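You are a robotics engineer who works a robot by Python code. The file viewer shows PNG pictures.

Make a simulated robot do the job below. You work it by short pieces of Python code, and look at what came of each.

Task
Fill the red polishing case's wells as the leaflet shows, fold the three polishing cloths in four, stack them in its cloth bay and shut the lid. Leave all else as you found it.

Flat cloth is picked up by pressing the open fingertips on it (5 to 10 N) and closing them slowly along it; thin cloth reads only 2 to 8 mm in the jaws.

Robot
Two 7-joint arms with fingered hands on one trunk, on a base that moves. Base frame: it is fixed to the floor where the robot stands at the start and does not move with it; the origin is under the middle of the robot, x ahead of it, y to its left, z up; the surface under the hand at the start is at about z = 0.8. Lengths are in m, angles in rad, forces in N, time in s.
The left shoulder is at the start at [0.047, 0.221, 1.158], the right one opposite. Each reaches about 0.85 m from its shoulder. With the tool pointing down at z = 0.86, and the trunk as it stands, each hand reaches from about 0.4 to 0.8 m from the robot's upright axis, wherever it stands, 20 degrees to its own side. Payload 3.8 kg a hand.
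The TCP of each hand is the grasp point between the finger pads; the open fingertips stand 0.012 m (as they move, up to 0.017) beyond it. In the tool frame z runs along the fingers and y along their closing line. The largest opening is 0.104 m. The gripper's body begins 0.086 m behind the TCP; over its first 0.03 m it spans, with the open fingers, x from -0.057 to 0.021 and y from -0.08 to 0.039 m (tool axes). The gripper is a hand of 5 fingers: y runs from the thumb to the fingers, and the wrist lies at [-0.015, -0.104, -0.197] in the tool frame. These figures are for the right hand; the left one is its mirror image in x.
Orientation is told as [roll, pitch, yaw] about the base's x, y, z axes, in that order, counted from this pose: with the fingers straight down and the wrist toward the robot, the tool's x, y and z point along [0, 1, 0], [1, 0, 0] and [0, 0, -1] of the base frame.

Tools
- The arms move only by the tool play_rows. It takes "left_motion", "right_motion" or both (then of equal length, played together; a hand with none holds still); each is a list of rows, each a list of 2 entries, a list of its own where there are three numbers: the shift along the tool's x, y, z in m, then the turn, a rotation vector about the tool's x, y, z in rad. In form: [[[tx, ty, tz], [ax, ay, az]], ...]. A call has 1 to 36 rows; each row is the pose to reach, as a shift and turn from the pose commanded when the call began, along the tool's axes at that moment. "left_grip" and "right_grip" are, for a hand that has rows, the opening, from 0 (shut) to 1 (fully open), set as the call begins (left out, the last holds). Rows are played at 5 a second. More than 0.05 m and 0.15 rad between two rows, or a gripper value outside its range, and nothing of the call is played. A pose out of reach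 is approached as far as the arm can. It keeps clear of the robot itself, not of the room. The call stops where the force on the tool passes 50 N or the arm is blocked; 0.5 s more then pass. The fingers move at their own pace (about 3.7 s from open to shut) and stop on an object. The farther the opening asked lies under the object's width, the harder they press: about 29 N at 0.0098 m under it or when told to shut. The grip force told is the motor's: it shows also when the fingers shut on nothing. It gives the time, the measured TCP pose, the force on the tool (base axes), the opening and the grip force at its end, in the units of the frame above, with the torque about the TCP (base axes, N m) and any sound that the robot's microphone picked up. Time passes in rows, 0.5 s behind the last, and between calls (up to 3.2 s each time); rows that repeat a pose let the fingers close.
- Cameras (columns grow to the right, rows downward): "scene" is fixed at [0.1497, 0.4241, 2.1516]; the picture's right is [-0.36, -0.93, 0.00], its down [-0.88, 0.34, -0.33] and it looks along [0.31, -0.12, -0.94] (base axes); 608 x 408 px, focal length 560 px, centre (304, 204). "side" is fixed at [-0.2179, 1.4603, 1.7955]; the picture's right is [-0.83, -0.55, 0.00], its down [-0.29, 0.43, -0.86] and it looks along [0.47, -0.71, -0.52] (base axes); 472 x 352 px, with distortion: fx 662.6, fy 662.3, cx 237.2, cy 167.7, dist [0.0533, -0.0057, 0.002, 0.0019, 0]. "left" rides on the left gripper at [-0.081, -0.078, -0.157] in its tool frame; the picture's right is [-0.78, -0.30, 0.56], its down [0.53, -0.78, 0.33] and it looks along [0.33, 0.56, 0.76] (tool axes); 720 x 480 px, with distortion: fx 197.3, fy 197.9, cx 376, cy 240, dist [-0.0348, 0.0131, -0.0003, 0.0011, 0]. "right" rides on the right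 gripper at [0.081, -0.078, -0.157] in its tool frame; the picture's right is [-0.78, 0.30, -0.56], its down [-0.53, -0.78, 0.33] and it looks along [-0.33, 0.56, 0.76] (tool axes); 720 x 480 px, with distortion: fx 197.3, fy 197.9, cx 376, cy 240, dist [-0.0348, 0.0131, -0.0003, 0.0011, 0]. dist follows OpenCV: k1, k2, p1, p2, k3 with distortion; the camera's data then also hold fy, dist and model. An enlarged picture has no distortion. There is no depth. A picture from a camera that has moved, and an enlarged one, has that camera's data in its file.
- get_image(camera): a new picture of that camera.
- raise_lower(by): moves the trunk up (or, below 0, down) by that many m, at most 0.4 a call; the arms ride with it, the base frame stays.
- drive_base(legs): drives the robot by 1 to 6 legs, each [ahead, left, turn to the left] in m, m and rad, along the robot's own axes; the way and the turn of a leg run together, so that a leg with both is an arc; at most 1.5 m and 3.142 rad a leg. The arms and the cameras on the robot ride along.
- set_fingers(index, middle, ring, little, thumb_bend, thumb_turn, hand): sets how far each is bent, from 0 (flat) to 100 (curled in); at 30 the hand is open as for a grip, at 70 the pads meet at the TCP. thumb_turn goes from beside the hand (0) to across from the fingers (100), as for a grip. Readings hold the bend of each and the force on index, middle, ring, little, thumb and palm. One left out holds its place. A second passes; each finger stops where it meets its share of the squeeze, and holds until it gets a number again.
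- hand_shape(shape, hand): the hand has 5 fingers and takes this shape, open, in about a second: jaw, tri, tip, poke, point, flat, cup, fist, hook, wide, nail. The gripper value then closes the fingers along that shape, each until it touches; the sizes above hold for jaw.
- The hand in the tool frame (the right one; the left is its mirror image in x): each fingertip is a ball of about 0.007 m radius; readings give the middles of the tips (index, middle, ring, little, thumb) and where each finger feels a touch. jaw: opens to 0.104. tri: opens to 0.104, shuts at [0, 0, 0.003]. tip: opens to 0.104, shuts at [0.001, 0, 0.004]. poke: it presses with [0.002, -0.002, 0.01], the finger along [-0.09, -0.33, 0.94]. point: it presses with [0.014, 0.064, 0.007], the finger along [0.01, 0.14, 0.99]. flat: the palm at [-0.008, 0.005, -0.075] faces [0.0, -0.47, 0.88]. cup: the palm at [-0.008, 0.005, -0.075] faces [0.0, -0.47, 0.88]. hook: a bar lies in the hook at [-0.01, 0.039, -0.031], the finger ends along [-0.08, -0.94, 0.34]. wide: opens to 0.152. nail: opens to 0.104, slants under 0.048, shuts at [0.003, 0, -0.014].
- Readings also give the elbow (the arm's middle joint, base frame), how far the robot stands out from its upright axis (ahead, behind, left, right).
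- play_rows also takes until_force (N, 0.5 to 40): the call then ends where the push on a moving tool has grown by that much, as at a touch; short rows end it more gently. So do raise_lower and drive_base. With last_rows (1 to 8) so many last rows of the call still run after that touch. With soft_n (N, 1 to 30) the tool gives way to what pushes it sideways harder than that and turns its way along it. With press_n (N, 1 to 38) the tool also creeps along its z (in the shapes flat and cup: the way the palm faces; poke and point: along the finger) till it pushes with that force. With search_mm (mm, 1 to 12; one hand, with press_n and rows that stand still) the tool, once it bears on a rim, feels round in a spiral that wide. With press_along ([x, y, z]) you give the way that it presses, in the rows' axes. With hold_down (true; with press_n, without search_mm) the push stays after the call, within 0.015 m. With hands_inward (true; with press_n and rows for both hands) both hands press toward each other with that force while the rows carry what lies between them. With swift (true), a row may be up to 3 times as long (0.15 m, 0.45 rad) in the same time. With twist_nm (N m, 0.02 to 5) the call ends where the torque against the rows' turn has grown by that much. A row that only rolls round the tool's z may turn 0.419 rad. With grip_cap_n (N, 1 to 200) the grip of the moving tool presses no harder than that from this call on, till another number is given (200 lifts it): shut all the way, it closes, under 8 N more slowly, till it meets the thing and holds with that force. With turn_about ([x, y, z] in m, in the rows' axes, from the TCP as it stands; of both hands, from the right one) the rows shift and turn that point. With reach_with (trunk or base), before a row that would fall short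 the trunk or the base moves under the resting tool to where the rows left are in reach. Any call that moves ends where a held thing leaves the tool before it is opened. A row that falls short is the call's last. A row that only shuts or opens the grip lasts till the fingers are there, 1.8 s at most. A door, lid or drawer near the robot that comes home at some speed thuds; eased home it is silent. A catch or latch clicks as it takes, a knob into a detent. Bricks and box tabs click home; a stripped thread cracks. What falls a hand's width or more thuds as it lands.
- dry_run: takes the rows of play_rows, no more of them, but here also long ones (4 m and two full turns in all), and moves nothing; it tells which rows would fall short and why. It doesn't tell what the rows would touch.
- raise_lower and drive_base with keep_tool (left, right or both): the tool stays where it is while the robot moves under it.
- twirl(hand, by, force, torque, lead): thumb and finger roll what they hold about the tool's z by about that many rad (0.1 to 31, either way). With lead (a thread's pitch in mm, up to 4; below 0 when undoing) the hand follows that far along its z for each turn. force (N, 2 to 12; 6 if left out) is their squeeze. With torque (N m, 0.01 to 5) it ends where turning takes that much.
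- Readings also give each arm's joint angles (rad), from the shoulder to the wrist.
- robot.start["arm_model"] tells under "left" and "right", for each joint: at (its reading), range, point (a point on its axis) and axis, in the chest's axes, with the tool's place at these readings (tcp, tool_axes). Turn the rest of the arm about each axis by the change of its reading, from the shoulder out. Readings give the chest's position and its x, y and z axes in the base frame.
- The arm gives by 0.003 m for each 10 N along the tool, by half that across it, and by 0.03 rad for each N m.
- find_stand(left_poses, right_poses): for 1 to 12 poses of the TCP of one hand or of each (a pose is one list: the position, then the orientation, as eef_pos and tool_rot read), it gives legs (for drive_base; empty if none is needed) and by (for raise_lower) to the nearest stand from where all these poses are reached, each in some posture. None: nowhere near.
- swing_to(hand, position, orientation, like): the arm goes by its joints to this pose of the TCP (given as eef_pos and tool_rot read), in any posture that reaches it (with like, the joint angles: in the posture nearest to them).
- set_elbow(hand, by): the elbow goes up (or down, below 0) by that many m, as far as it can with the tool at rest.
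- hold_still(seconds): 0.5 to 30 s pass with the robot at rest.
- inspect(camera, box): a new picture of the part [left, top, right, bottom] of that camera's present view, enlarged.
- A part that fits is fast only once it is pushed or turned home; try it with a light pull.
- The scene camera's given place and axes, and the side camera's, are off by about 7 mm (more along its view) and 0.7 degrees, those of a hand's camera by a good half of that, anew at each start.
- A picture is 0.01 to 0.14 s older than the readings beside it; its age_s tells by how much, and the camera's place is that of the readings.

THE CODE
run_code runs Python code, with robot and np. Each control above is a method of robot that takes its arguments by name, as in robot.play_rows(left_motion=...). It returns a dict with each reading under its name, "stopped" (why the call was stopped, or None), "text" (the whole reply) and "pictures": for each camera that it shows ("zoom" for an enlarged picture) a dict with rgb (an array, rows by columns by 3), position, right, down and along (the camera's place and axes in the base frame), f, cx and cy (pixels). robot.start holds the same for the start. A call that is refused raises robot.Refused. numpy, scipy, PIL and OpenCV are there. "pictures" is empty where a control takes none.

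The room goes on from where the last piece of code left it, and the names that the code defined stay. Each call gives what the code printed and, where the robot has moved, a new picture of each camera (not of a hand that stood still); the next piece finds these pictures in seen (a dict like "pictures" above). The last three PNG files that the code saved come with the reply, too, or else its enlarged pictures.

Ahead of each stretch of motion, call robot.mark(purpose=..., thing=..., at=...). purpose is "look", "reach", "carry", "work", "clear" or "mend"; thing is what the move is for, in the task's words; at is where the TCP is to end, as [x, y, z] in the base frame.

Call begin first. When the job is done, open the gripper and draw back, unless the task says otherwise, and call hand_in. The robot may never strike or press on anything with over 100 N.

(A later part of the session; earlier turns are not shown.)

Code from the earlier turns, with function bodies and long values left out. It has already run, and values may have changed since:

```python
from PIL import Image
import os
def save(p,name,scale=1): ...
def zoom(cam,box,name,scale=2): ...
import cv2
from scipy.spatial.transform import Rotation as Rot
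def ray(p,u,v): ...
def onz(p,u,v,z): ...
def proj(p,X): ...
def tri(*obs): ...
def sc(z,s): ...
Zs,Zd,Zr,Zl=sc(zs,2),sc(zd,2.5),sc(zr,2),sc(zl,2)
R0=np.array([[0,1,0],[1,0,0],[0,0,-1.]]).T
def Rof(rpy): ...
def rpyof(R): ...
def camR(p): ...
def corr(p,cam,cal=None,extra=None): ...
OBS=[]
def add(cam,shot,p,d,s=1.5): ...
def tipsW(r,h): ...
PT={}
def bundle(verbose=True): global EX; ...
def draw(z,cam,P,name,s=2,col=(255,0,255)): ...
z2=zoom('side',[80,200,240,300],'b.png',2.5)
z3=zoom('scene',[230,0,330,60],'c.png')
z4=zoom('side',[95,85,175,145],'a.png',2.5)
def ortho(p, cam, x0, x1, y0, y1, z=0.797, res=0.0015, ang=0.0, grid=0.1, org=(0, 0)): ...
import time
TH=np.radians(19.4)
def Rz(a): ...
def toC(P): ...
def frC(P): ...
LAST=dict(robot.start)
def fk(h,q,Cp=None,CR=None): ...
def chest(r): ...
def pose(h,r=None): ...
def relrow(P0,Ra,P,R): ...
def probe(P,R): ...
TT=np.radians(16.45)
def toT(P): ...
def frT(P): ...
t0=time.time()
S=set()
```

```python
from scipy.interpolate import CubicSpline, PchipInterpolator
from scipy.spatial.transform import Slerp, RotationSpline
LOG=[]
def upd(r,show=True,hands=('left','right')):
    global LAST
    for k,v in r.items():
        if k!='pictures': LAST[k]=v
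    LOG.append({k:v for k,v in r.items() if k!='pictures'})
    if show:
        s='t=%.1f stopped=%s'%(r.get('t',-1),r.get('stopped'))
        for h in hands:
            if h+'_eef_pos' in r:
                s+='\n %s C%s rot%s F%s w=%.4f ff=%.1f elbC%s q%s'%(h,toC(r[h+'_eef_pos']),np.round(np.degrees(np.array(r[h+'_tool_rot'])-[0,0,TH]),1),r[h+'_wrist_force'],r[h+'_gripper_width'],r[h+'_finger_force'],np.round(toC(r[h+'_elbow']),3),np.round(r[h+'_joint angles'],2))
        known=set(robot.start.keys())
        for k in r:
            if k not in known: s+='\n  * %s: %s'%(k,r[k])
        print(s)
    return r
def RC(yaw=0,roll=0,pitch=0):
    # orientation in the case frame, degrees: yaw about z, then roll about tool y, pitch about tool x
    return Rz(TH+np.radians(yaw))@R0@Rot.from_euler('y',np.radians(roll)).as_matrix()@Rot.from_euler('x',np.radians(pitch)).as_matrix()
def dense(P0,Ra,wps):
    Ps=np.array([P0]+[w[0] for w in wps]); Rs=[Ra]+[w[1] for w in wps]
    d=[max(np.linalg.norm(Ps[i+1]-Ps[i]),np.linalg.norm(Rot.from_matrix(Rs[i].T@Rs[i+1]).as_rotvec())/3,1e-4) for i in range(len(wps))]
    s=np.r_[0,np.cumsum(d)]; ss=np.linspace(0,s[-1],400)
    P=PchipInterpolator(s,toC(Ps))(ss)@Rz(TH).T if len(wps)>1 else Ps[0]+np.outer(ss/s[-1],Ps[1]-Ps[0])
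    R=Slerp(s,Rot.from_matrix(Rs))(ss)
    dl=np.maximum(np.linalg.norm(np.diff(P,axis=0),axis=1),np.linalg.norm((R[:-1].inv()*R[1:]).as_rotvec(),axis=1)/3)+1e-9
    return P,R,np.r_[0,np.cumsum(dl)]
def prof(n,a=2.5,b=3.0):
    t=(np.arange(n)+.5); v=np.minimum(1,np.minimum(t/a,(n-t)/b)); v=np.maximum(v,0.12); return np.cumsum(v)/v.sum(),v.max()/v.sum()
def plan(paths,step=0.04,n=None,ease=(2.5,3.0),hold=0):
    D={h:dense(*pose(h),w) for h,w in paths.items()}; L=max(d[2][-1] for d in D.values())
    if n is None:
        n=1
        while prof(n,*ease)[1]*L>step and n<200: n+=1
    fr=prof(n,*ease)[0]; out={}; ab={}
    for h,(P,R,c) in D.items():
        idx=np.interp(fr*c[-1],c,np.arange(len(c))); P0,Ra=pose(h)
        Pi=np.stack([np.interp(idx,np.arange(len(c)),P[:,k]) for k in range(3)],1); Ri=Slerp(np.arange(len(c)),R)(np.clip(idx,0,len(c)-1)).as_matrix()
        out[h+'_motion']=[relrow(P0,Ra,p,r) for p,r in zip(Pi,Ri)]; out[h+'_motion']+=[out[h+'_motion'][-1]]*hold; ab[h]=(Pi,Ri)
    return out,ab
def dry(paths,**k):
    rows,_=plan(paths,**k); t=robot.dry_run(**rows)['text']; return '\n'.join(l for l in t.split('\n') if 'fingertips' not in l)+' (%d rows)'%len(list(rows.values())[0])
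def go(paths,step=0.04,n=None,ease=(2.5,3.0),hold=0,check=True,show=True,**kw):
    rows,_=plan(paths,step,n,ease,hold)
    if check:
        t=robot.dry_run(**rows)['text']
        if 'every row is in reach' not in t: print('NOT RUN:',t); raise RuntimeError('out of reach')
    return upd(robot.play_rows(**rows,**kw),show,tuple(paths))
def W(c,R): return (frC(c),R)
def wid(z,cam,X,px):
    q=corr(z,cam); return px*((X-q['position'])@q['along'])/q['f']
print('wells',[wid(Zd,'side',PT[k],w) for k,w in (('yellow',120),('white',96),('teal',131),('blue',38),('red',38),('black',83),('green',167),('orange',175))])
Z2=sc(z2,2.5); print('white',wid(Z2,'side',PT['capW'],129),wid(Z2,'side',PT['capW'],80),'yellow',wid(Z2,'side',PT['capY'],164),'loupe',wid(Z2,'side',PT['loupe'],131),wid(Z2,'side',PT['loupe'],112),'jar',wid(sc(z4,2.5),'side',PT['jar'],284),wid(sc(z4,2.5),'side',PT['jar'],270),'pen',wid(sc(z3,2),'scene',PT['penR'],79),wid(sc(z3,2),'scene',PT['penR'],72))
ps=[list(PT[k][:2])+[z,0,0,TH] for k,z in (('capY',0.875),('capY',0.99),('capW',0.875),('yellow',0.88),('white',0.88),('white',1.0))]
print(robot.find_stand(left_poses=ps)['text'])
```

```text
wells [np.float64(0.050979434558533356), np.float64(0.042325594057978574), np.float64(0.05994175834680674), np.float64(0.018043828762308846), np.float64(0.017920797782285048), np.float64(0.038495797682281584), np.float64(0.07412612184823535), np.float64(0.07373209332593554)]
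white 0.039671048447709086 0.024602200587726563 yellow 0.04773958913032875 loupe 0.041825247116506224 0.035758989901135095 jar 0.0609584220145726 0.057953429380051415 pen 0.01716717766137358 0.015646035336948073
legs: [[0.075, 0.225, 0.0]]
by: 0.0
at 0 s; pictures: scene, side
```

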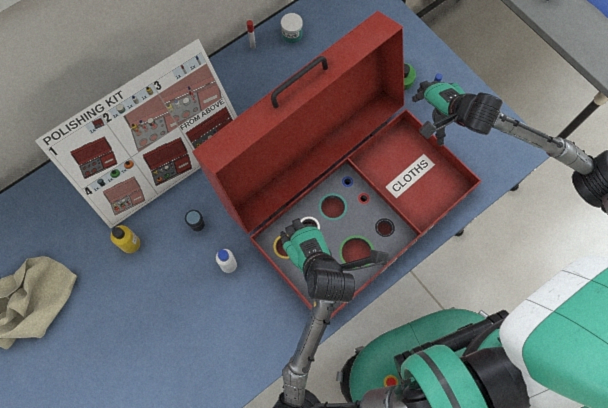

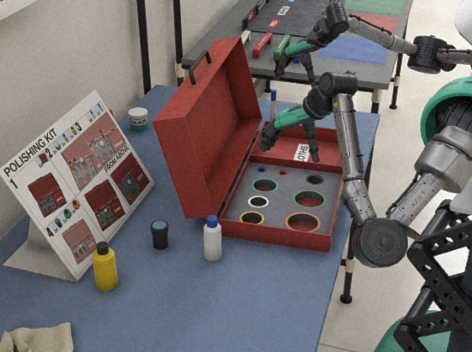

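```python
robot.mark(purpose='reach',thing='white bottle',at=[float(x) for x in PT['capW'][:2]]+[0.875])
r=upd(robot.drive_base(legs=[[0.05-0.0044-0.016,0.19,0.1745]],keep_tool='right'))
print(r['text'])
```

```text
t=4.6 stopped=None
 left C[0.5153 0.3979 1.0317] rot[ 0.3  0.5 -9.8] F[0.0, 0.1, 0.0] w=0.1037 ff=0.1 elbC[0.267 0.597 0.99 ] q[ 0.37  0.88  0.25  2.44  0.97 -1.9   0.53]
 right C[ 0.5345 -0.2622  1.0243] rot[  0.1   0.  -19.3] F[0.0, 0.1, 0.1] w=0.1037 ff=0.0 elbC[ 0.139 -0.334  1.101] q[ 0.97  1.22 -0.54  1.94  1.04 -1.46  0.68]
t: 4.6
left_eef_pos: [0.3539, 0.5465, 1.0317]
left_tool_rot: [0.005, 0.009, 0.168]
left_wrist_force: [0.0, 0.1, 0.0]
left_wrist_torque: [-0.01, 0.0, -0.01]
left_gripper_width: 0.1037
left_finger_force: 0.1
left_shape: jaw
left_bend: [30.0, 30.0, 30.0, 30.0, 30.0, 97.0]
left_finger forces: [0.2, 0.1, 0.0, 0.0, 0.1, 0.0]
left_fingertips: [[-0.0058, 0.058, 0.0026], [0.0107, 0.0596, 0.0042], [0.0278, 0.06, 0.0001], [0.0434, 0.0569, -0.0192], [-0.0006, -0.0594, 0.0023]]
left_joint angles: [0.367, 0.876, 0.25, 2.44, 0.967, -1.899, 0.532]
left_elbow: [0.0531, 0.652, 0.9899]
right_eef_pos: [0.5913, -0.0698, 1.0243]
right_tool_rot: [0.002, 0.0, 0.002]
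right_wrist_force: [0.0, 0.1, 0.1]
right_wrist_torque: [-0.01, 0.0, -0.01]
right_gripper_width: 0.1037
right_finger_force: 0.0
right_shape: jaw
right_bend: [30.0, 30.0, 30.0, 30.0, 30.0, 97.0]
right_finger forces: [0.1, 0.1, 0.0, 0.1, 0.0, 0.0]
right_fingertips: [[0.0063, 0.0583, 0.0035], [-0.011, 0.0596, 0.0041], [-0.0279, 0.0589, 0.0002], [-0.0429, 0.0573, -0.0194], [0.0002, -0.059, 0.0018]]
right_joint angles: [0.969, 1.22, -0.541, 1.939, 1.042, -1.459, 0.682]
right_elbow: [0.242, -0.2689, 1.101]
trunk travel left (down, up): [-0.236, 0.22]
robot x, y, heading: [0.013, 0.1857, 0.171]
stands out: [0.6, 0.35, 0.53, 0.57]
chest position: [0.0205, 0.19, 1.1636]
chest axes: [[0.9777, 0.1661, -0.1286], [-0.1675, 0.9859, 0.0001], [0.1268, 0.0214, 0.9917]]
at 5 s; pictures: scene, right, left, side
```

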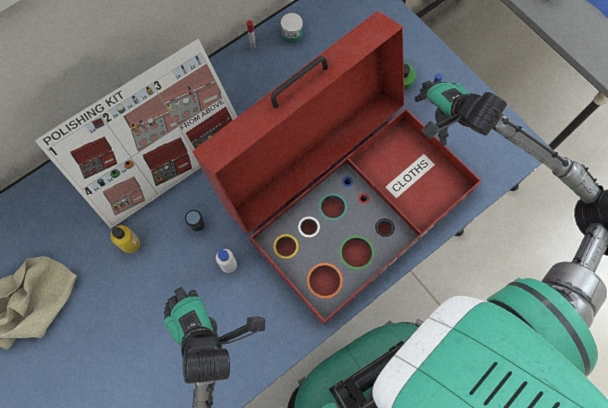

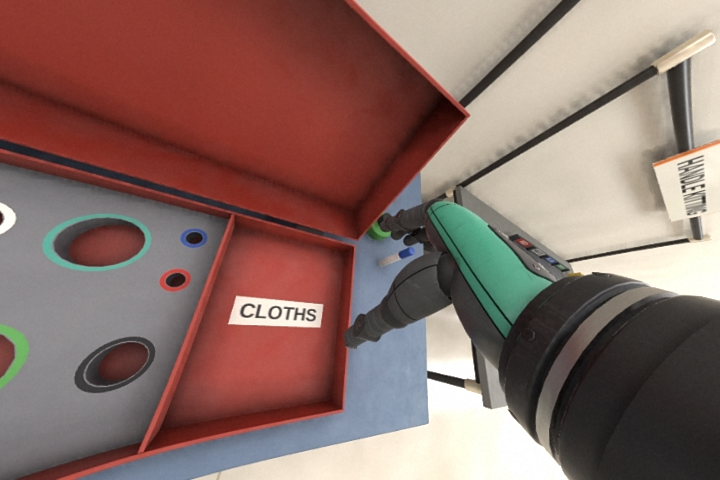

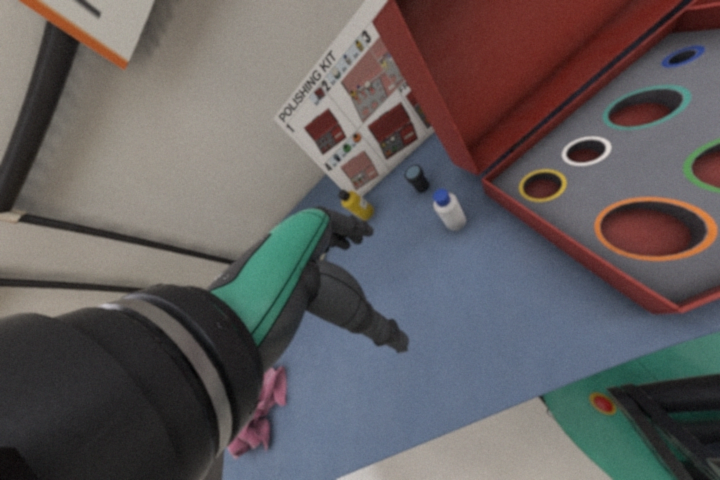

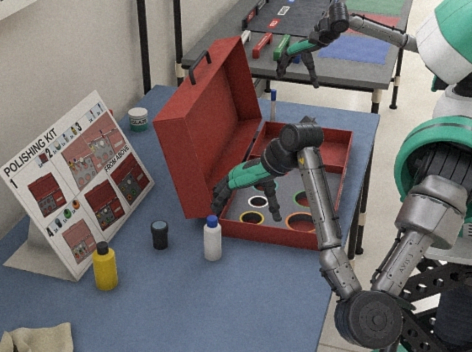

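```python
from scipy.ndimage import map_coordinates, gaussian_filter
from scipy.optimize import minimize
RO={'yellow':.0305,'white':.0265,'teal':.0355,'blue':.0143,'red':.0143,'black':.0245,'green':.043,'orange':.043}
RI={'yellow':.0255,'white':.0212,'teal':.030,'blue':.009,'red':.009,'black':.0192,'green':.037,'orange':.037}
def boxof(cam,pts,m=6,p=None):
    p=p or robot.get_image(camera=cam)['pictures'][cam]; uv=proj(corr(p,cam),pts); H,Wd=p['rgb'].shape[:2]
    return [int(max(0,uv[:,0].min()-m)),int(max(0,uv[:,1].min()-m)),int(min(Wd,uv[:,0].max()+m)),int(min(H,uv[:,1].max()+m))]
def circ(c,r,n=72): 
    a=np.linspace(0,2*np.pi,n,endpoint=False); return np.array(c)+r*np.stack([np.cos(a),np.sin(a),0*a],1)
def ringfit(z,cam,name,rad=None,c=None,rng=0.006):
    q=corr(z,cam); c=np.array(PT[name] if c is None else c); rad=rad or RO[name]
    img=np.stack([gaussian_filter(z['rgb'][...,k].astype(float),0.8) for k in range(3)])
    def samp(P):
        uv=proj(q,P); return np.stack([map_coordinates(img[k],[uv[:,1],uv[:,0]],order=1,cval=np.nan) for k in range(3)],1)
    def edge(x,e=0.0012):
        cc=c+[x[0],x[1],0]; return samp(circ(cc,x[2]-e))-samp(circ(cc,x[2]+e))
    col={'yellow':(1,.7,-1),'white':(1,1,1),'teal':(-1,.8,.4),'blue':(-1,-.6,.6),'red':(1,-1,-1),'black':(-1,-1,-1),'green':(-.4,.8,-1),'orange':(1,0,-1)}[name]; col=np.array(col)/np.linalg.norm(col)
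    def score(x,e=0.0012): return -np.nanmean(np.nan_to_num(np.clip(edge(x,e)@col,-5,200)))
    g=np.arange(-rng,rng+1e-6,0.001); b=min(((score([a,b_,rad],.002),a,b_) for a in g for b_ in g))
    s=minimize(score,[b[1],b[2],rad],method='Nelder-Mead',options=dict(xatol=2e-5,fatol=1e-3,initial_simplex=np.array([b[1],b[2],rad])+np.vstack([np.zeros(3),np.eye(3)*0.0008])))
    ed=np.nan_to_num(edge(s.x)@col); frac=np.mean(ed>0.4*np.percentile(ed,80))
    return c+[s.x[0],s.x[1],0],s.x[2],-s.fun,frac
def wells_obs(cam,shot,names,addit=True):
    p=robot.get_image(camera=cam)['pictures'][cam]; out={}
    for n in names:
        b=boxof(cam,circ(PT[n],RO[n]+0.012),2,p)
        if b[2]-b[0]<8 or b[3]-b[1]<8: continue
        cx,cy=(b[0]+b[2])/2,(b[1]+b[3])/2; H,Wd=p['rgb'].shape[:2]; w=max(b[2]-b[0],Wd/4)/2; hh=max(b[3]-b[1],H/4)/2
        z=robot.inspect(camera=cam,box=[int(max(0,cx-w)),int(max(0,cy-hh)),int(min(Wd,cx+w)),int(min(H,cy+hh))])['pictures']['zoom']
        c,rad,s,fr=ringfit(z,cam,n); print(cam,n,toC(c-PT[n])*1000,'r=%.4f s=%.0f frac=%.2f'%(rad,s,fr)); out[n]=c
        if addit and fr>0.6:
            q=corr(z,cam); uv=proj(q,c)[0]; sig=0.0005*q['f']/((c-q['position'])@q['along'])
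            add(cam,shot,z,{n:tuple(uv)},sig)
    return out
allw=list(RO)
OBS[:]=[o for o in OBS if not(o[3] in allw and o[0]=='scene')]
wells_obs('scene','s',allw); wells_obs('left','l1',['yellow','white','teal','blue','orange']); wells_obs('right','r1',['teal','blue','red','black'])
zl1=zoom('left',[320,130,540,260],'a.png')
zl2=zoom('left',[200,330,400,480],'b.png',1.2)
```

```text
scene yellow [ 0.4643 -0.2379  0.    ] r=0.0304 s=100 frac=1.00
scene white [0.04   0.1013 0.    ] r=0.0266 s=174 frac=1.00
scene teal [ 0.5858 -0.8018  0.    ] r=0.0354 s=40 frac=1.00
scene blue [-0.2599 -0.0097  0.    ] r=0.0144 s=52 frac=1.00
scene red [-0.1568 -0.1023  0.    ] r=0.0144 s=77 frac=1.00
scene black [-0.1049 -0.0864  0.    ] r=0.0243 s=102 frac=1.00
scene green [1.0241 0.4884 0.    ] r=0.0424 s=42 frac=1.00
scene orange [ 0.9719 -0.0041  0.    ] r=0.0424 s=91 frac=1.00
left yellow [-2.2838  1.783   0.    ] r=0.0303 s=106 frac=1.00
left white [-2.9891  2.3764  0.    ] r=0.0264 s=169 frac=1.00
left teal [-2.8925  2.5567  0.    ] r=0.0351 s=46 frac=1.00
left blue [-4.1764  3.5599  0.    ] r=0.0144 s=51 frac=1.00
left orange [-1.3477  2.2435  0.    ] r=0.0423 s=97 frac=1.00
right teal [ 3.3295 -1.5899  0.    ] r=0.0355 s=50 frac=1.00
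right blue [ 2.1846 -0.5875  0.    ] r=0.0146 s=60 frac=1.00
right red [ 2.2012 -0.4902  0.    ] r=0.0145 s=92 frac=1.00
right black [ 2.7679 -0.3111  0.    ] r=0.0244 s=109 frac=1.00
at 5 s; pictures: a.png, b.png
```

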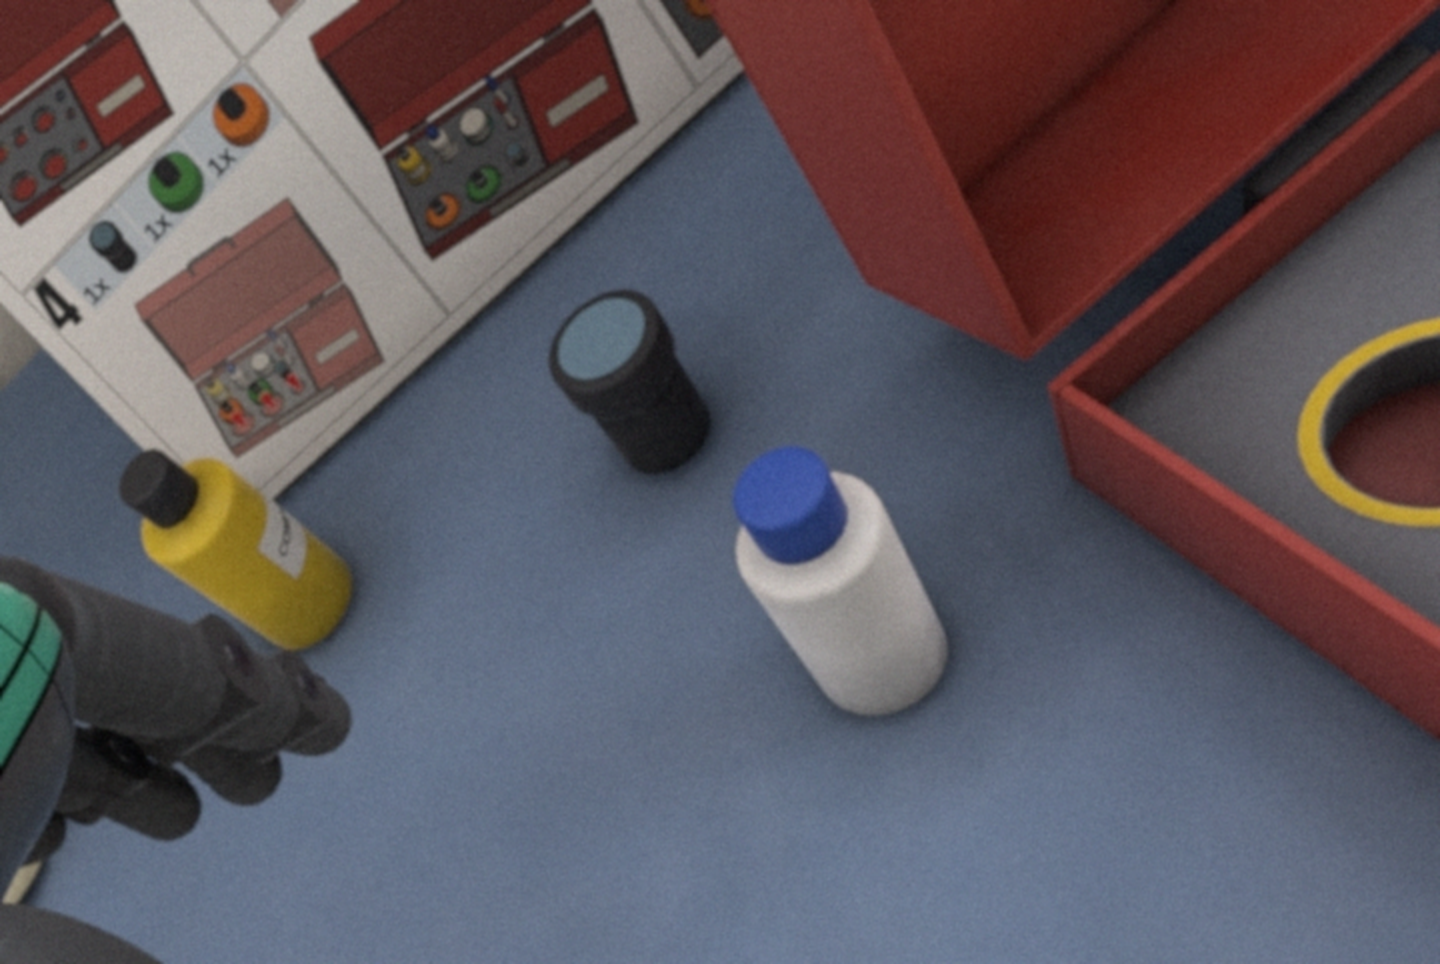

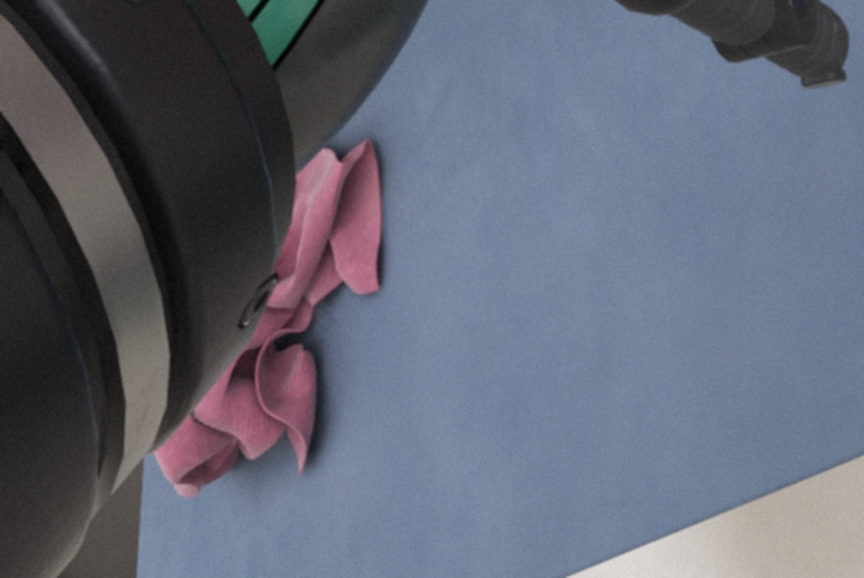

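```python
add('left','l1',sc(zl1,2),{'capW':(783,489),'loupe':(600,338),'capY':(144,477),'cLB':(1052,388),'lidLB':(1028,357)},2.5)
bundle()
for n in PT: print(n,toC(PT[n]))
cw=toC(PT['capW'])
print(dry({'left':[W([cw[0]-0.01,cw[1]+0.0,0.965],RC(0)),W([cw[0],cw[1]-0.0015,0.93],RC(0))]}))
```

```text
cost 33.82948341250151 94
scene [ 0.001  -0.0042 -0.002  -0.0083  0.0081  0.0123]
side [ 0.0026  0.0015 -0.0021 -0.0069 -0.0021  0.0027]
left [-0.0027 -0.0014 -0.0003  0.0067  0.     -0.0119]
right [-0.0014  0.0028  0.0026 -0.0015 -0.0001 -0.001 ]
l0 [ 0.0003  0.0012 -0.     -0.0027 -0.0017 -0.0003]
l1 [ 0.0008 -0.0005  0.0011  0.0004 -0.0008  0.0014]
r0 [ 0.0001  0.0001 -0.0018 -0.0005 -0.0001 -0.0021]
r1 [-0.0011 -0.0004  0.0005  0.0001  0.0007  0.0021]
black [ 0.4449 -0.068   0.8243]
blue [ 0.5951 -0.0816  0.8246]
cLB [0.6382 0.2005 0.8481]
cLF [0.3726 0.2005 0.8476]
cRB [ 0.6379 -0.3274  0.8481]
cRF [ 0.3711 -0.3291  0.8438]
capW [0.6326 0.2797 0.9088]
divB [ 0.6356 -0.1182  0.8466]
divF [ 0.3742 -0.1174  0.8444]
green [0.4448 0.0268 0.8235]
lab1 [ 0.5253 -0.1524  0.8014]
lab2 [ 0.5249 -0.2921  0.8024]
lab3 [ 0.4846 -0.2912  0.804 ]
lab4 [ 0.4856 -0.1526  0.8006]
lidLB [0.6498 0.1993 0.8531]
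lidLT [0.7149 0.1981 1.113 ]
lidRB [ 0.6478 -0.3289  0.8552]
orange [0.4451 0.1321 0.8237]
red [ 0.5351 -0.0814  0.8242]
teal [ 0.5699 -0.008   0.825 ]
white [0.5704 0.0718 0.8247]
yellow [0.5705 0.147  0.8245]
capY [0.8352 0.4294 0.9086]
jar [ 1.0351 -0.2769  0.8561]
loupe [0.765  0.2742 0.862 ]
penR [ 1.0759 -0.1671  0.909 ]
every row is in reach (9 rows)
at 5 s; pictures: scene, side
```

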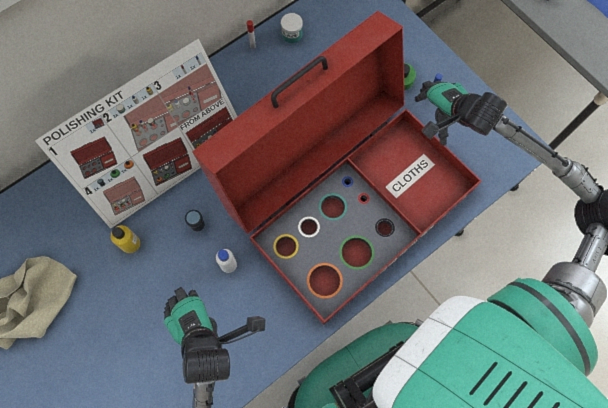

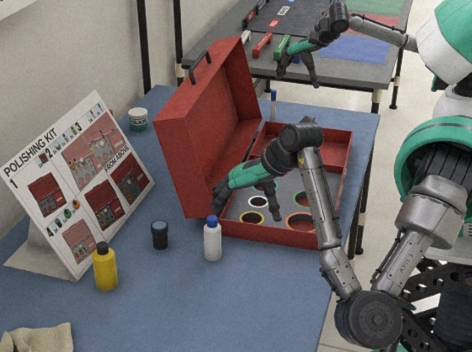

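```python
r=upd(robot.hand_shape(shape='tri',hand='left'),hands=('left',)); print(r['left_fingertips'])
r=go({'left':[W([cw[0]-0.012,cw[1]+0.008,0.965],RC(0)),W([cw[0],cw[1]-0.0015,0.92],RC(0)),W([cw[0],cw[1]-0.0015,0.877],RC(0))]},step=0.03,left_grip=0.68)
print(r['left_fingertips'])
def look(cam,c,half,name,s=2,marks=None,circles=None):
    c=np.array(c); pts=c+half*np.array([[i,j,k] for i in(-1,1) for j in(-1,1) for k in(-1,1)])*0.75
    z=robot.inspect(camera=cam,box=boxof(cam,pts,0))['pictures']['zoom']
    im=cv2.resize(z['rgb'],None,fx=s,fy=s,interpolation=cv2.INTER_CUBIC); q=corr(sc(z,s),cam)
    if marks is not None:
        for uv in proj(q,marks):
            if np.all(np.abs(uv)<1e4): cv2.drawMarker(im,(int(round(uv[0])),int(round(uv[1]))),(255,0,255),cv2.MARKER_CROSS,11,1)
    for cc,rad in (circles or []):
        for uv in proj(q,circ(cc,rad,48)):
            if np.all(np.abs(uv)<1e4): cv2.circle(im,(int(round(uv[0])),int(round(uv[1]))),1,(0,255,0),-1)
    Image.fromarray(im).save(name); return sc(z,s)
P=pose('left')[0]
look('left',P+[0,0,-0.02],0.05,'a.png',1.5,tipsW(LAST,'left'),[(PT['capW'],0.0123),([*PT['capW'][:2],0.797],0.02)]);
look('side',P,0.08,'b.png',2,tipsW(LAST,'left'),[(PT['capW'],0.0123),([*PT['capW'][:2],0.797],0.02)]);
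```

```text
t=5.5 stopped=None
 left C[0.515  0.398  1.0319] rot[ 0.3  0.4 -9.7] F[0.0, 0.0, 0.0] w=0.1020 ff=0.1 elbC[0.267 0.597 0.99 ] q[ 0.37  0.88  0.25  2.44  0.97 -1.9   0.53]
[[-0.0088, 0.058, 0.0028], [0.0092, 0.0589, 0.0042], [0.0249, -0.0066, -0.0509], [0.0363, -0.0095, -0.0555], [-0.0004, -0.0605, 0.0023]]
t=8.4 stopped=None
 left C[0.632  0.2785 0.8764] rot[ 0.   0.3 -0.2] F[0.0, 0.1, 0.2] w=0.0714 ff=0.0 elbC[0.328 0.535 0.974] q[ 0.68  0.71 -0.61  1.98  0.44 -1.53  0.87]
  * left joints allow a turn about the tool's z of: [3.665, -0.698]
[[-0.0088, 0.0418, 0.0041], [0.0085, 0.0418, 0.0039], [0.025, -0.0064, -0.0545], [0.0361, -0.0081, -0.062], [0.0001, -0.0431, 0.0031]]
at 8 s; pictures: scene, left, side, a.png, b.png
```

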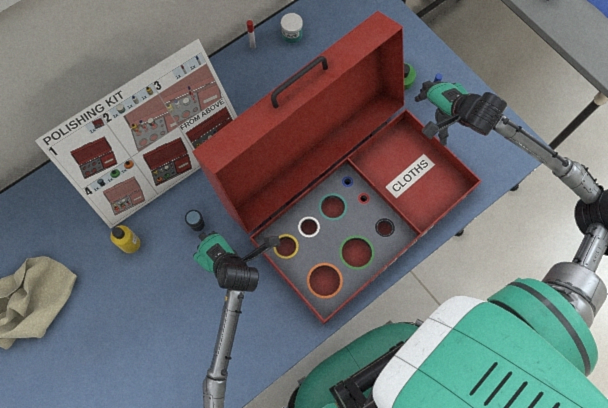

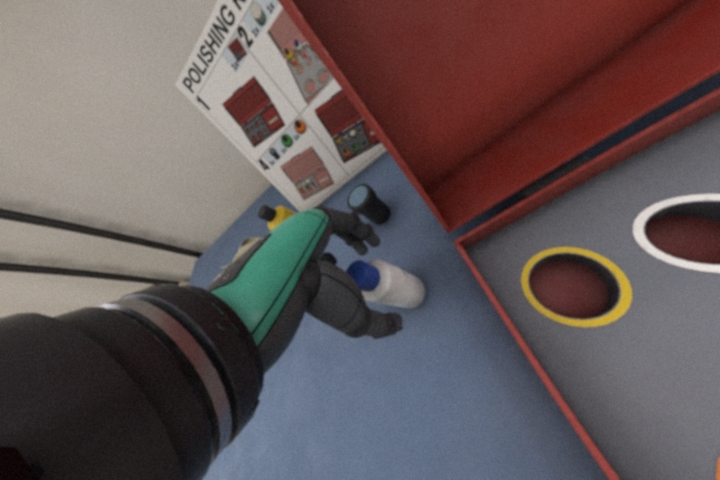

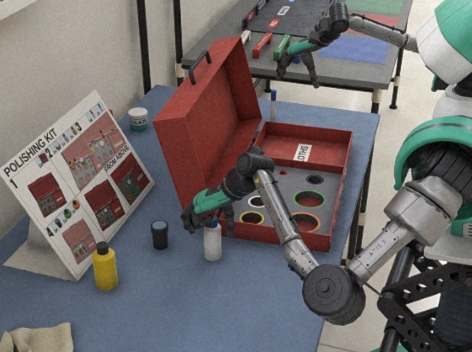

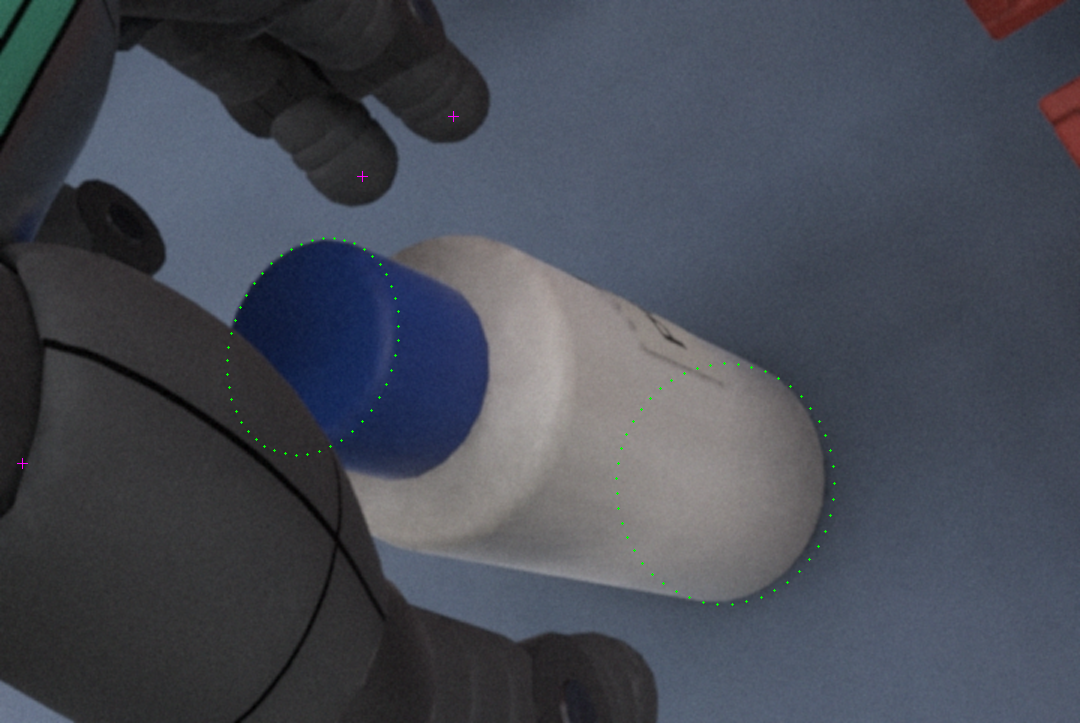

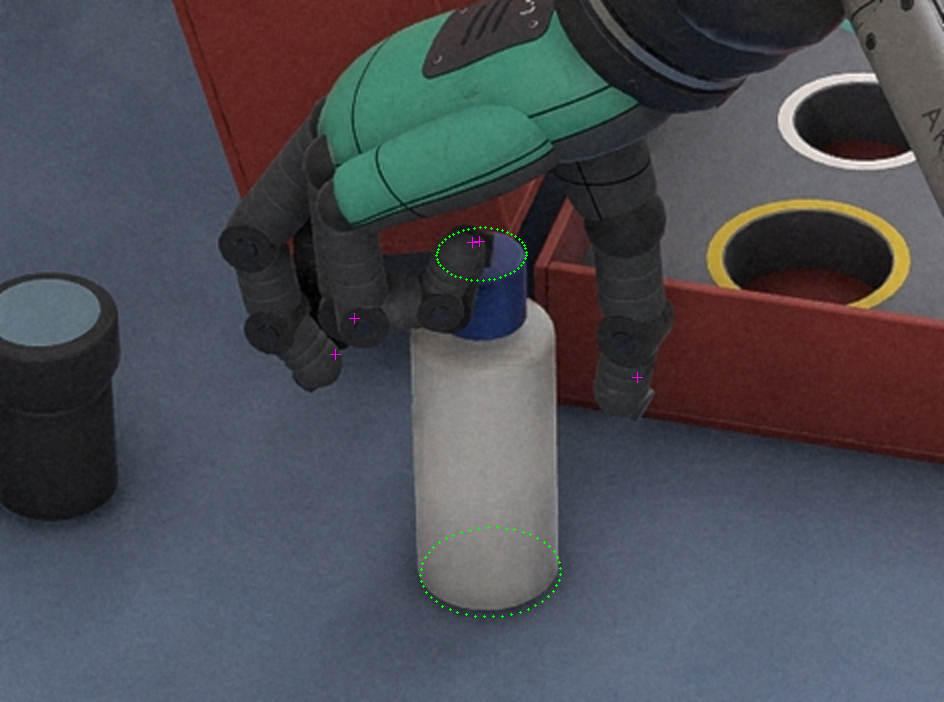

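```python
zt=look('left',P+[0,0,-0.02],0.05,'t.png',1.5)
tw=tipsW(LAST,'left')
TIPOBS=[('left',{k:v for k,v in zt.items() if k!='rgb'},tw[0],(447,98),3.),('left',{k:v for k,v in zt.items() if k!='rgb'},tw[1],(352,160),3.)]
os.remove('t.png')
wells_obs('left','l2',['yellow','white'])
add('left','l2',zt,{'capW':(311,346)},3)
r=go({'left':[W([cw[0]-0.003,cw[1]-0.0005,0.877],RC(0))]},n=2,hold=5,left_grip=0.0,grip_cap_n=14)
print(r['left_fingertips'],r['left_finger forces'])
P=pose('left')[0]
look('left',P+[0,0,-0.02],0.05,'a.png',1.5,tipsW(LAST,'left'),[(PT['capW'],0.0123),([*PT['capW'][:2],0.797],0.02)]);
look('side',P,0.08,'b.png',2,tipsW(LAST,'left'),[(PT['capW'],0.0123),([*PT['capW'][:2],0.797],0.02)]);
```

```text
left yellow [-0.5872 -0.9747  0.    ] r=0.0308 s=109 frac=1.00
left white [-0.2169 -1.434   0.    ] r=0.0262 s=113 frac=0.64
t=10.3 stopped=None
 left C[0.6301 0.2787 0.8774] rot[ 0.1 -0.4  0.3] F[-0.4, -0.2, 0.1] w=0.0327 ff=13.9 elbC[0.327 0.537 0.974] q[ 0.67  0.72 -0.62  2.    0.42 -1.54  0.88]
  * left_mean force: [0.06, 0.14, 0.13]
  * left_touch: [[-0.0067, 0.0171, 0.0044], [0.007, 0.0172, 0.0037], None, None, [-0.0003, -0.0217, 0.0032]]
  * right_mean force: [-0.05, 0.04, -0.06]
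  * left joints allow a turn about the tool's z of: [3.665, -0.698]
[[-0.0087, 0.0228, 0.0043], [0.0089, 0.0221, 0.0039], [0.0245, -0.0076, -0.0561], [0.0366, -0.0076, -0.0635], [0.0, -0.0272, 0.0029]] [2.7, 3.5, 0.0, 0.0, 6.5, 0.1]
at 10 s; pictures: scene, left, side, a.png, b.png
```

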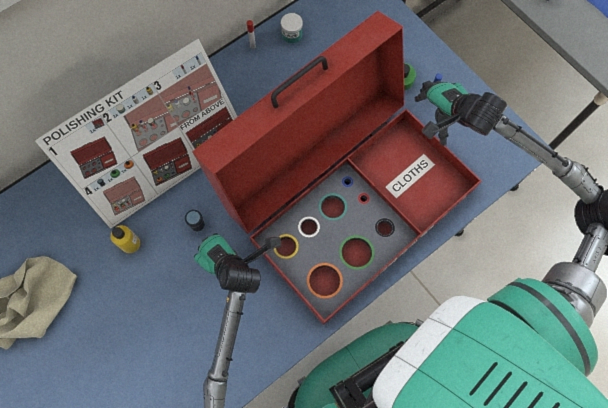

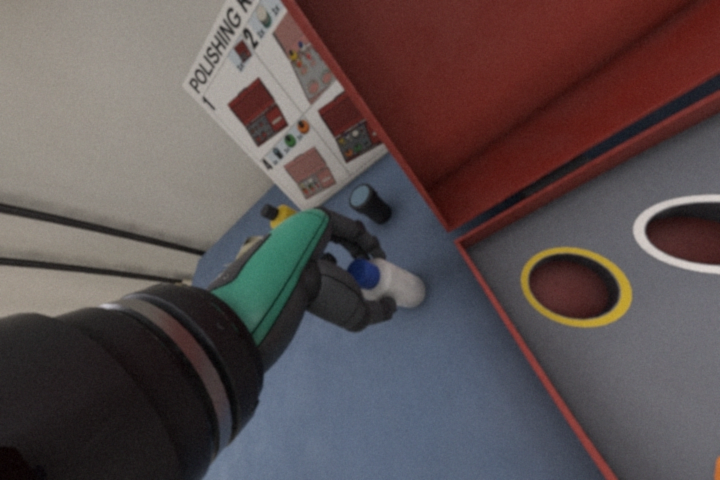

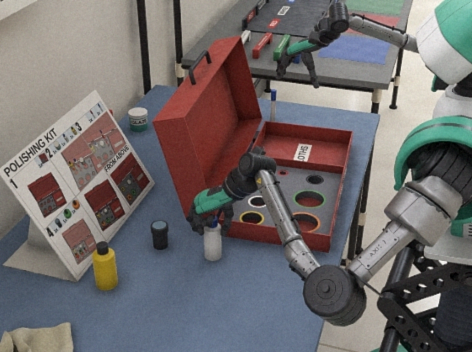

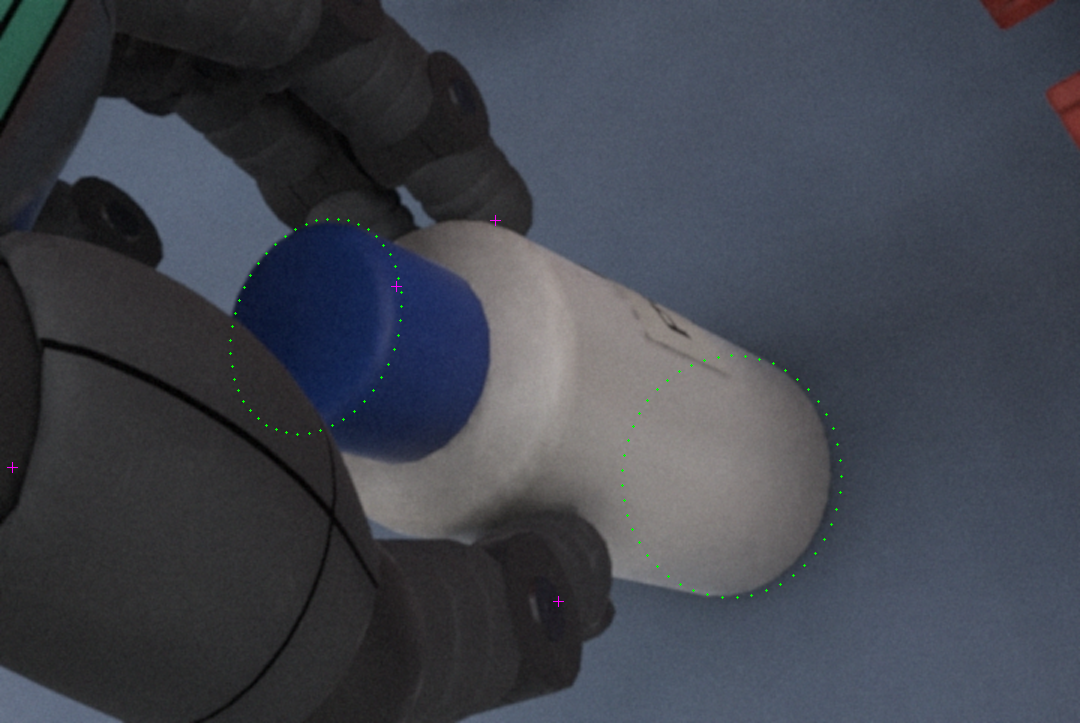

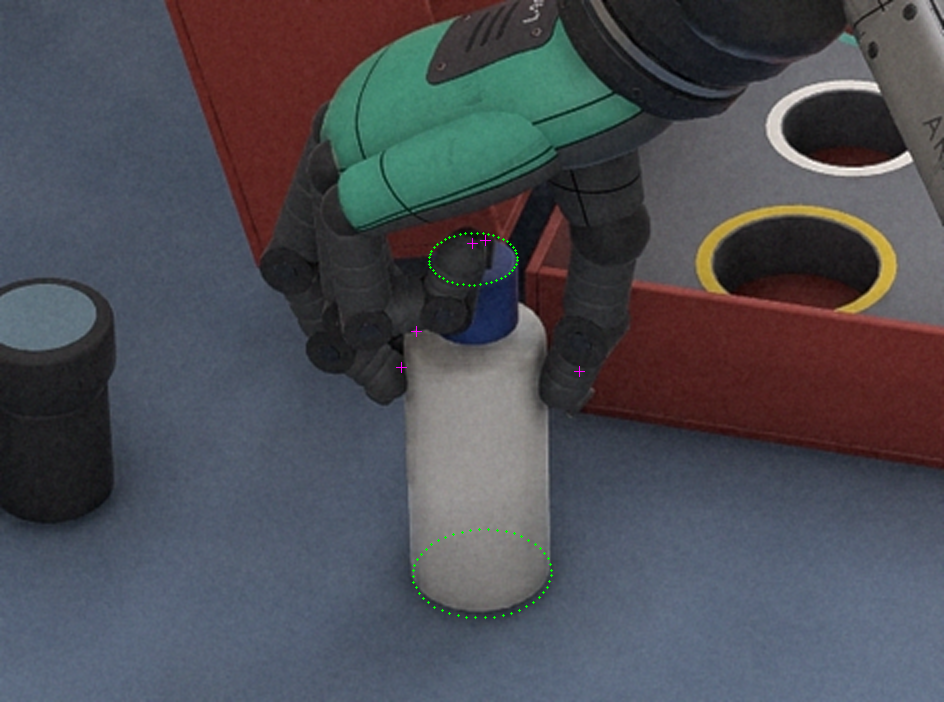

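```python
ZT=0.799
HOLD={}
def sethold(h,base,Robj=np.eye(3)):
    P,R=pose(h); HOLD[h]=(R.T@(np.array(base)-P),R.T@Robj)
def held(h):
    P,R=pose(h); return P+R@HOLD[h][0],R@HOLD[h][1]
def tcp_for(h,base,R): return (np.array(base)-R@HOLD[h][0],R)
sethold('left',[*PT['capW'][:2],ZT]); Rg=pose('left')[1]
tgt=tcp_for('left',[*PT['white'][:2],0.8245+0.006],Rg); print(toC(tgt[0]))
robot.mark(purpose='carry',thing='white bottle',at=[float(x) for x in tgt[0]-[0,0,0.028]])
c=toC(tgt[0])
r=go({'left':[W([0.627,0.279,0.915],Rg),W([0.585,0.255,0.95],Rg),W([c[0],0.14,0.953],Rg),W([c[0],c[1]+0.004,0.932],Rg),tgt]},step=0.03,hold=1)
print(r['left_touch'] if 'left_touch' in r else None)
wells_obs('left','l3',['yellow','teal'],addit=False)
B,_=held('left')
za_=look('left',B+[0,0,0.02],0.05,'a.png',1.5,None,[(PT['white'],RO['white']),(B,0.02)]);
zb_=look('side',B+[0,0,0.02],0.06,'b.png',2,None,[(PT['white'],RO['white']),(B,0.02)]);
zc_=look('right',B+[0,0,0.0],0.05,'c.png',1.5,None,[(PT['white'],RO['white']),(B,0.02)]);
```

```text
[0.5679 0.0708 0.9089]
t=13.6 stopped=None
 left C[0.5668 0.0711 0.909 ] rot[ 0.1 -0.2  0.3] F[0.1, 0.2, -1.1] w=0.0312 ff=13.5 elbC[0.392 0.382 0.982] q[ 0.99  0.22 -1.01  1.82  0.25 -1.84  1.18]
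  * left_touch: [[-0.0075, 0.0162, 0.0037], [0.0072, 0.0163, 0.0033], None, None, [-0.001, -0.0221, 0.0027]]
  * left joints allow a turn about the tool's z of: [3.84, -0.349]
[[-0.0075, 0.0162, 0.0037], [0.0072, 0.0163, 0.0033], None, None, [-0.001, -0.0221, 0.0027]]
left yellow [-3.0615  1.5487  0.    ] r=0.0286 s=31 frac=0.32
left teal [-0.1372  0.3154  0.    ] r=0.0356 s=42 frac=1.00
at 14 s; pictures: scene, left, side, a.png, b.png, c.png
```

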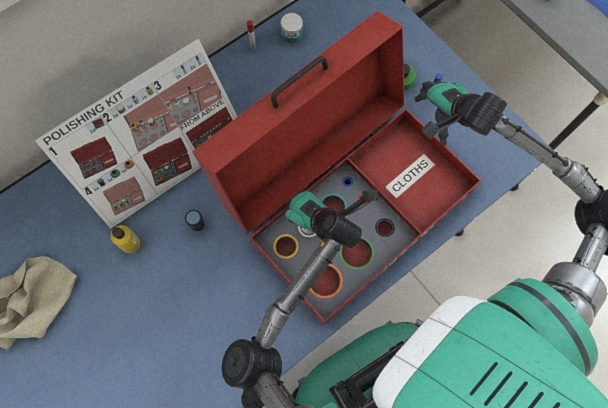

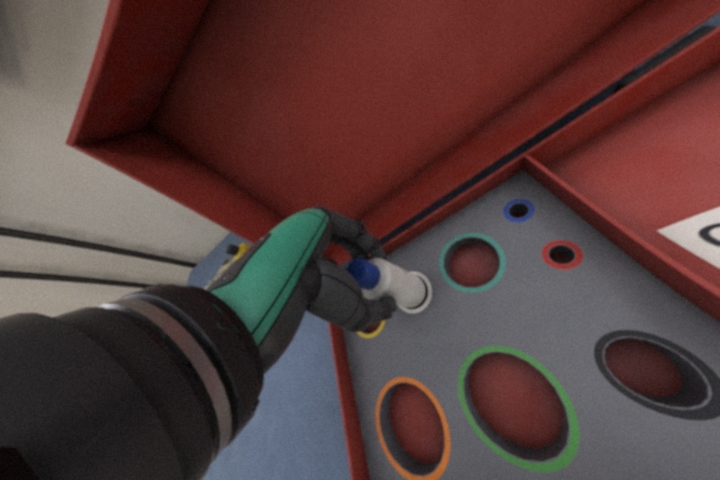

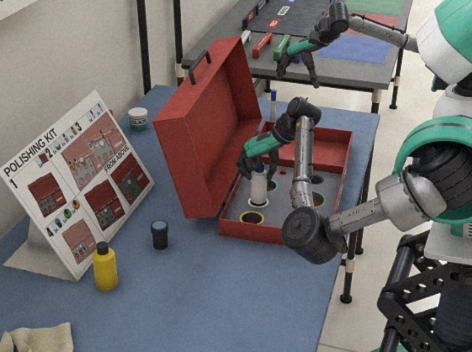

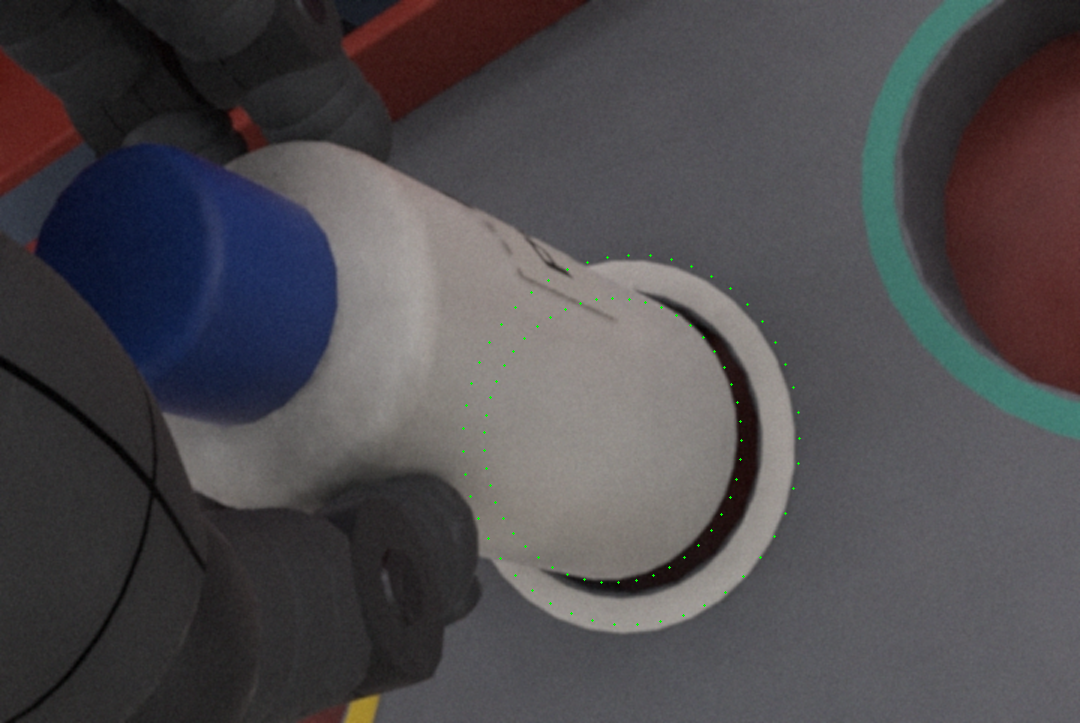

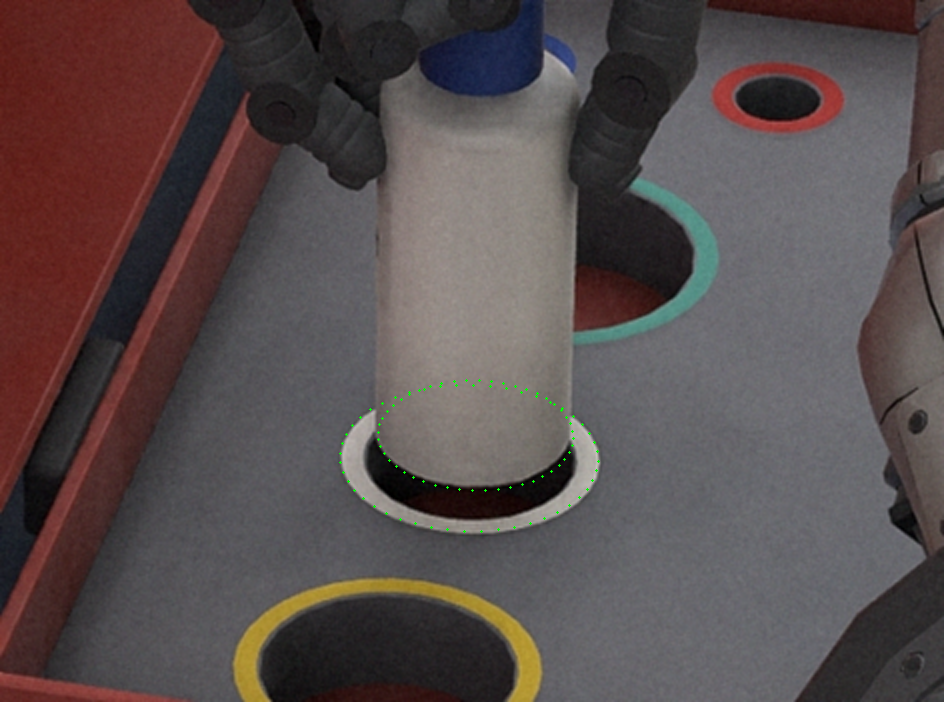

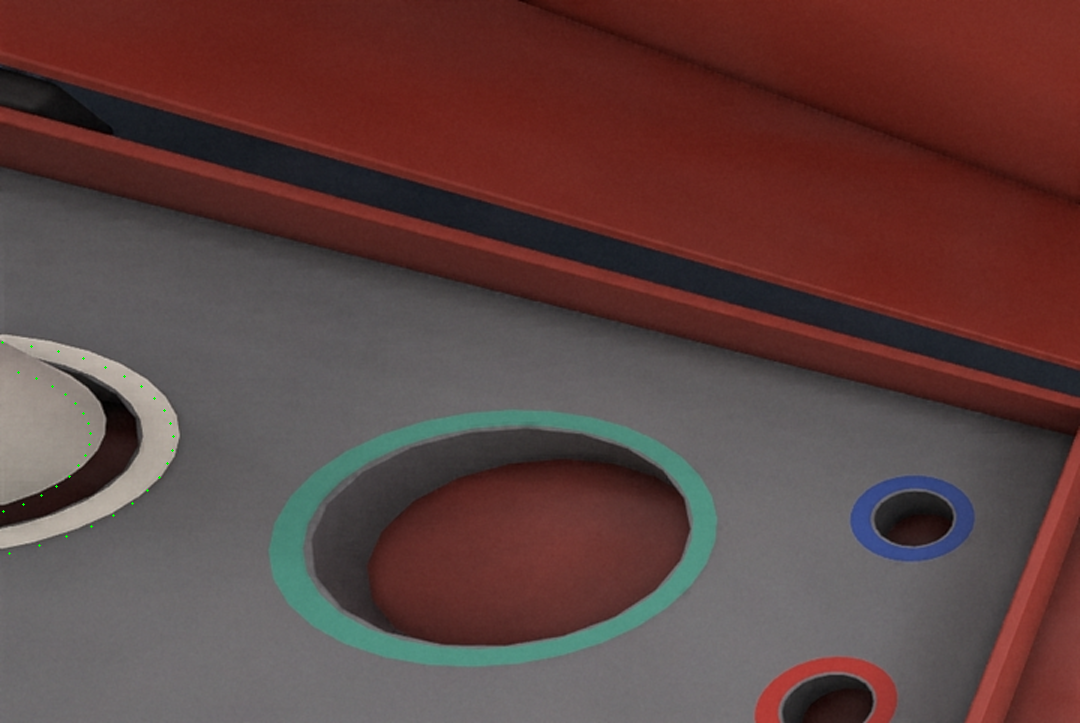

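```python
Rn=pose('left')[1]
r=go({'left':[W([c[0],c[1],0.903],Rn),W([c[0],c[1],0.874],Rn)]},step=0.005,ease=(1,1),until_force=3.0)
print(toC(held('left')[0]))
B,_=held('left')
zb_=look('side',B+[0,0,0.04],0.08,'b.png',2,None,[(PT['white'],RO['white']),(B,0.02)]);
```

```text
t=15.9 stopped=stopped in row 9 (left hand): the force on the tool changed by as much as was asked; the commanded pose now lies on the row's line, as far along as the tool got
 left C[0.568  0.071  0.8815] rot[ 0.1 -0.1  0.4] F[0.2, -0.2, -0.3] w=0.0314 ff=14.3 elbC[0.384 0.386 0.972] q[ 0.95  0.23 -1.04  1.79  0.22 -1.78  1.2 ]
  * left_touch: [[-0.0073, 0.0165, 0.0036], [0.0068, 0.0164, 0.0045], None, None, [-0.0005, -0.0217, 0.0036]]
  * left joints allow a turn about the tool's z of: [3.316, -0.349]
  * stopped in row 9 (left hand): the force on the tool changed by as much as was asked; the commanded pose now lies on the row's line, as far along as the tool got
[0.5701 0.072  0.8031]
at 16 s; pictures: scene, left, side, b.png
```

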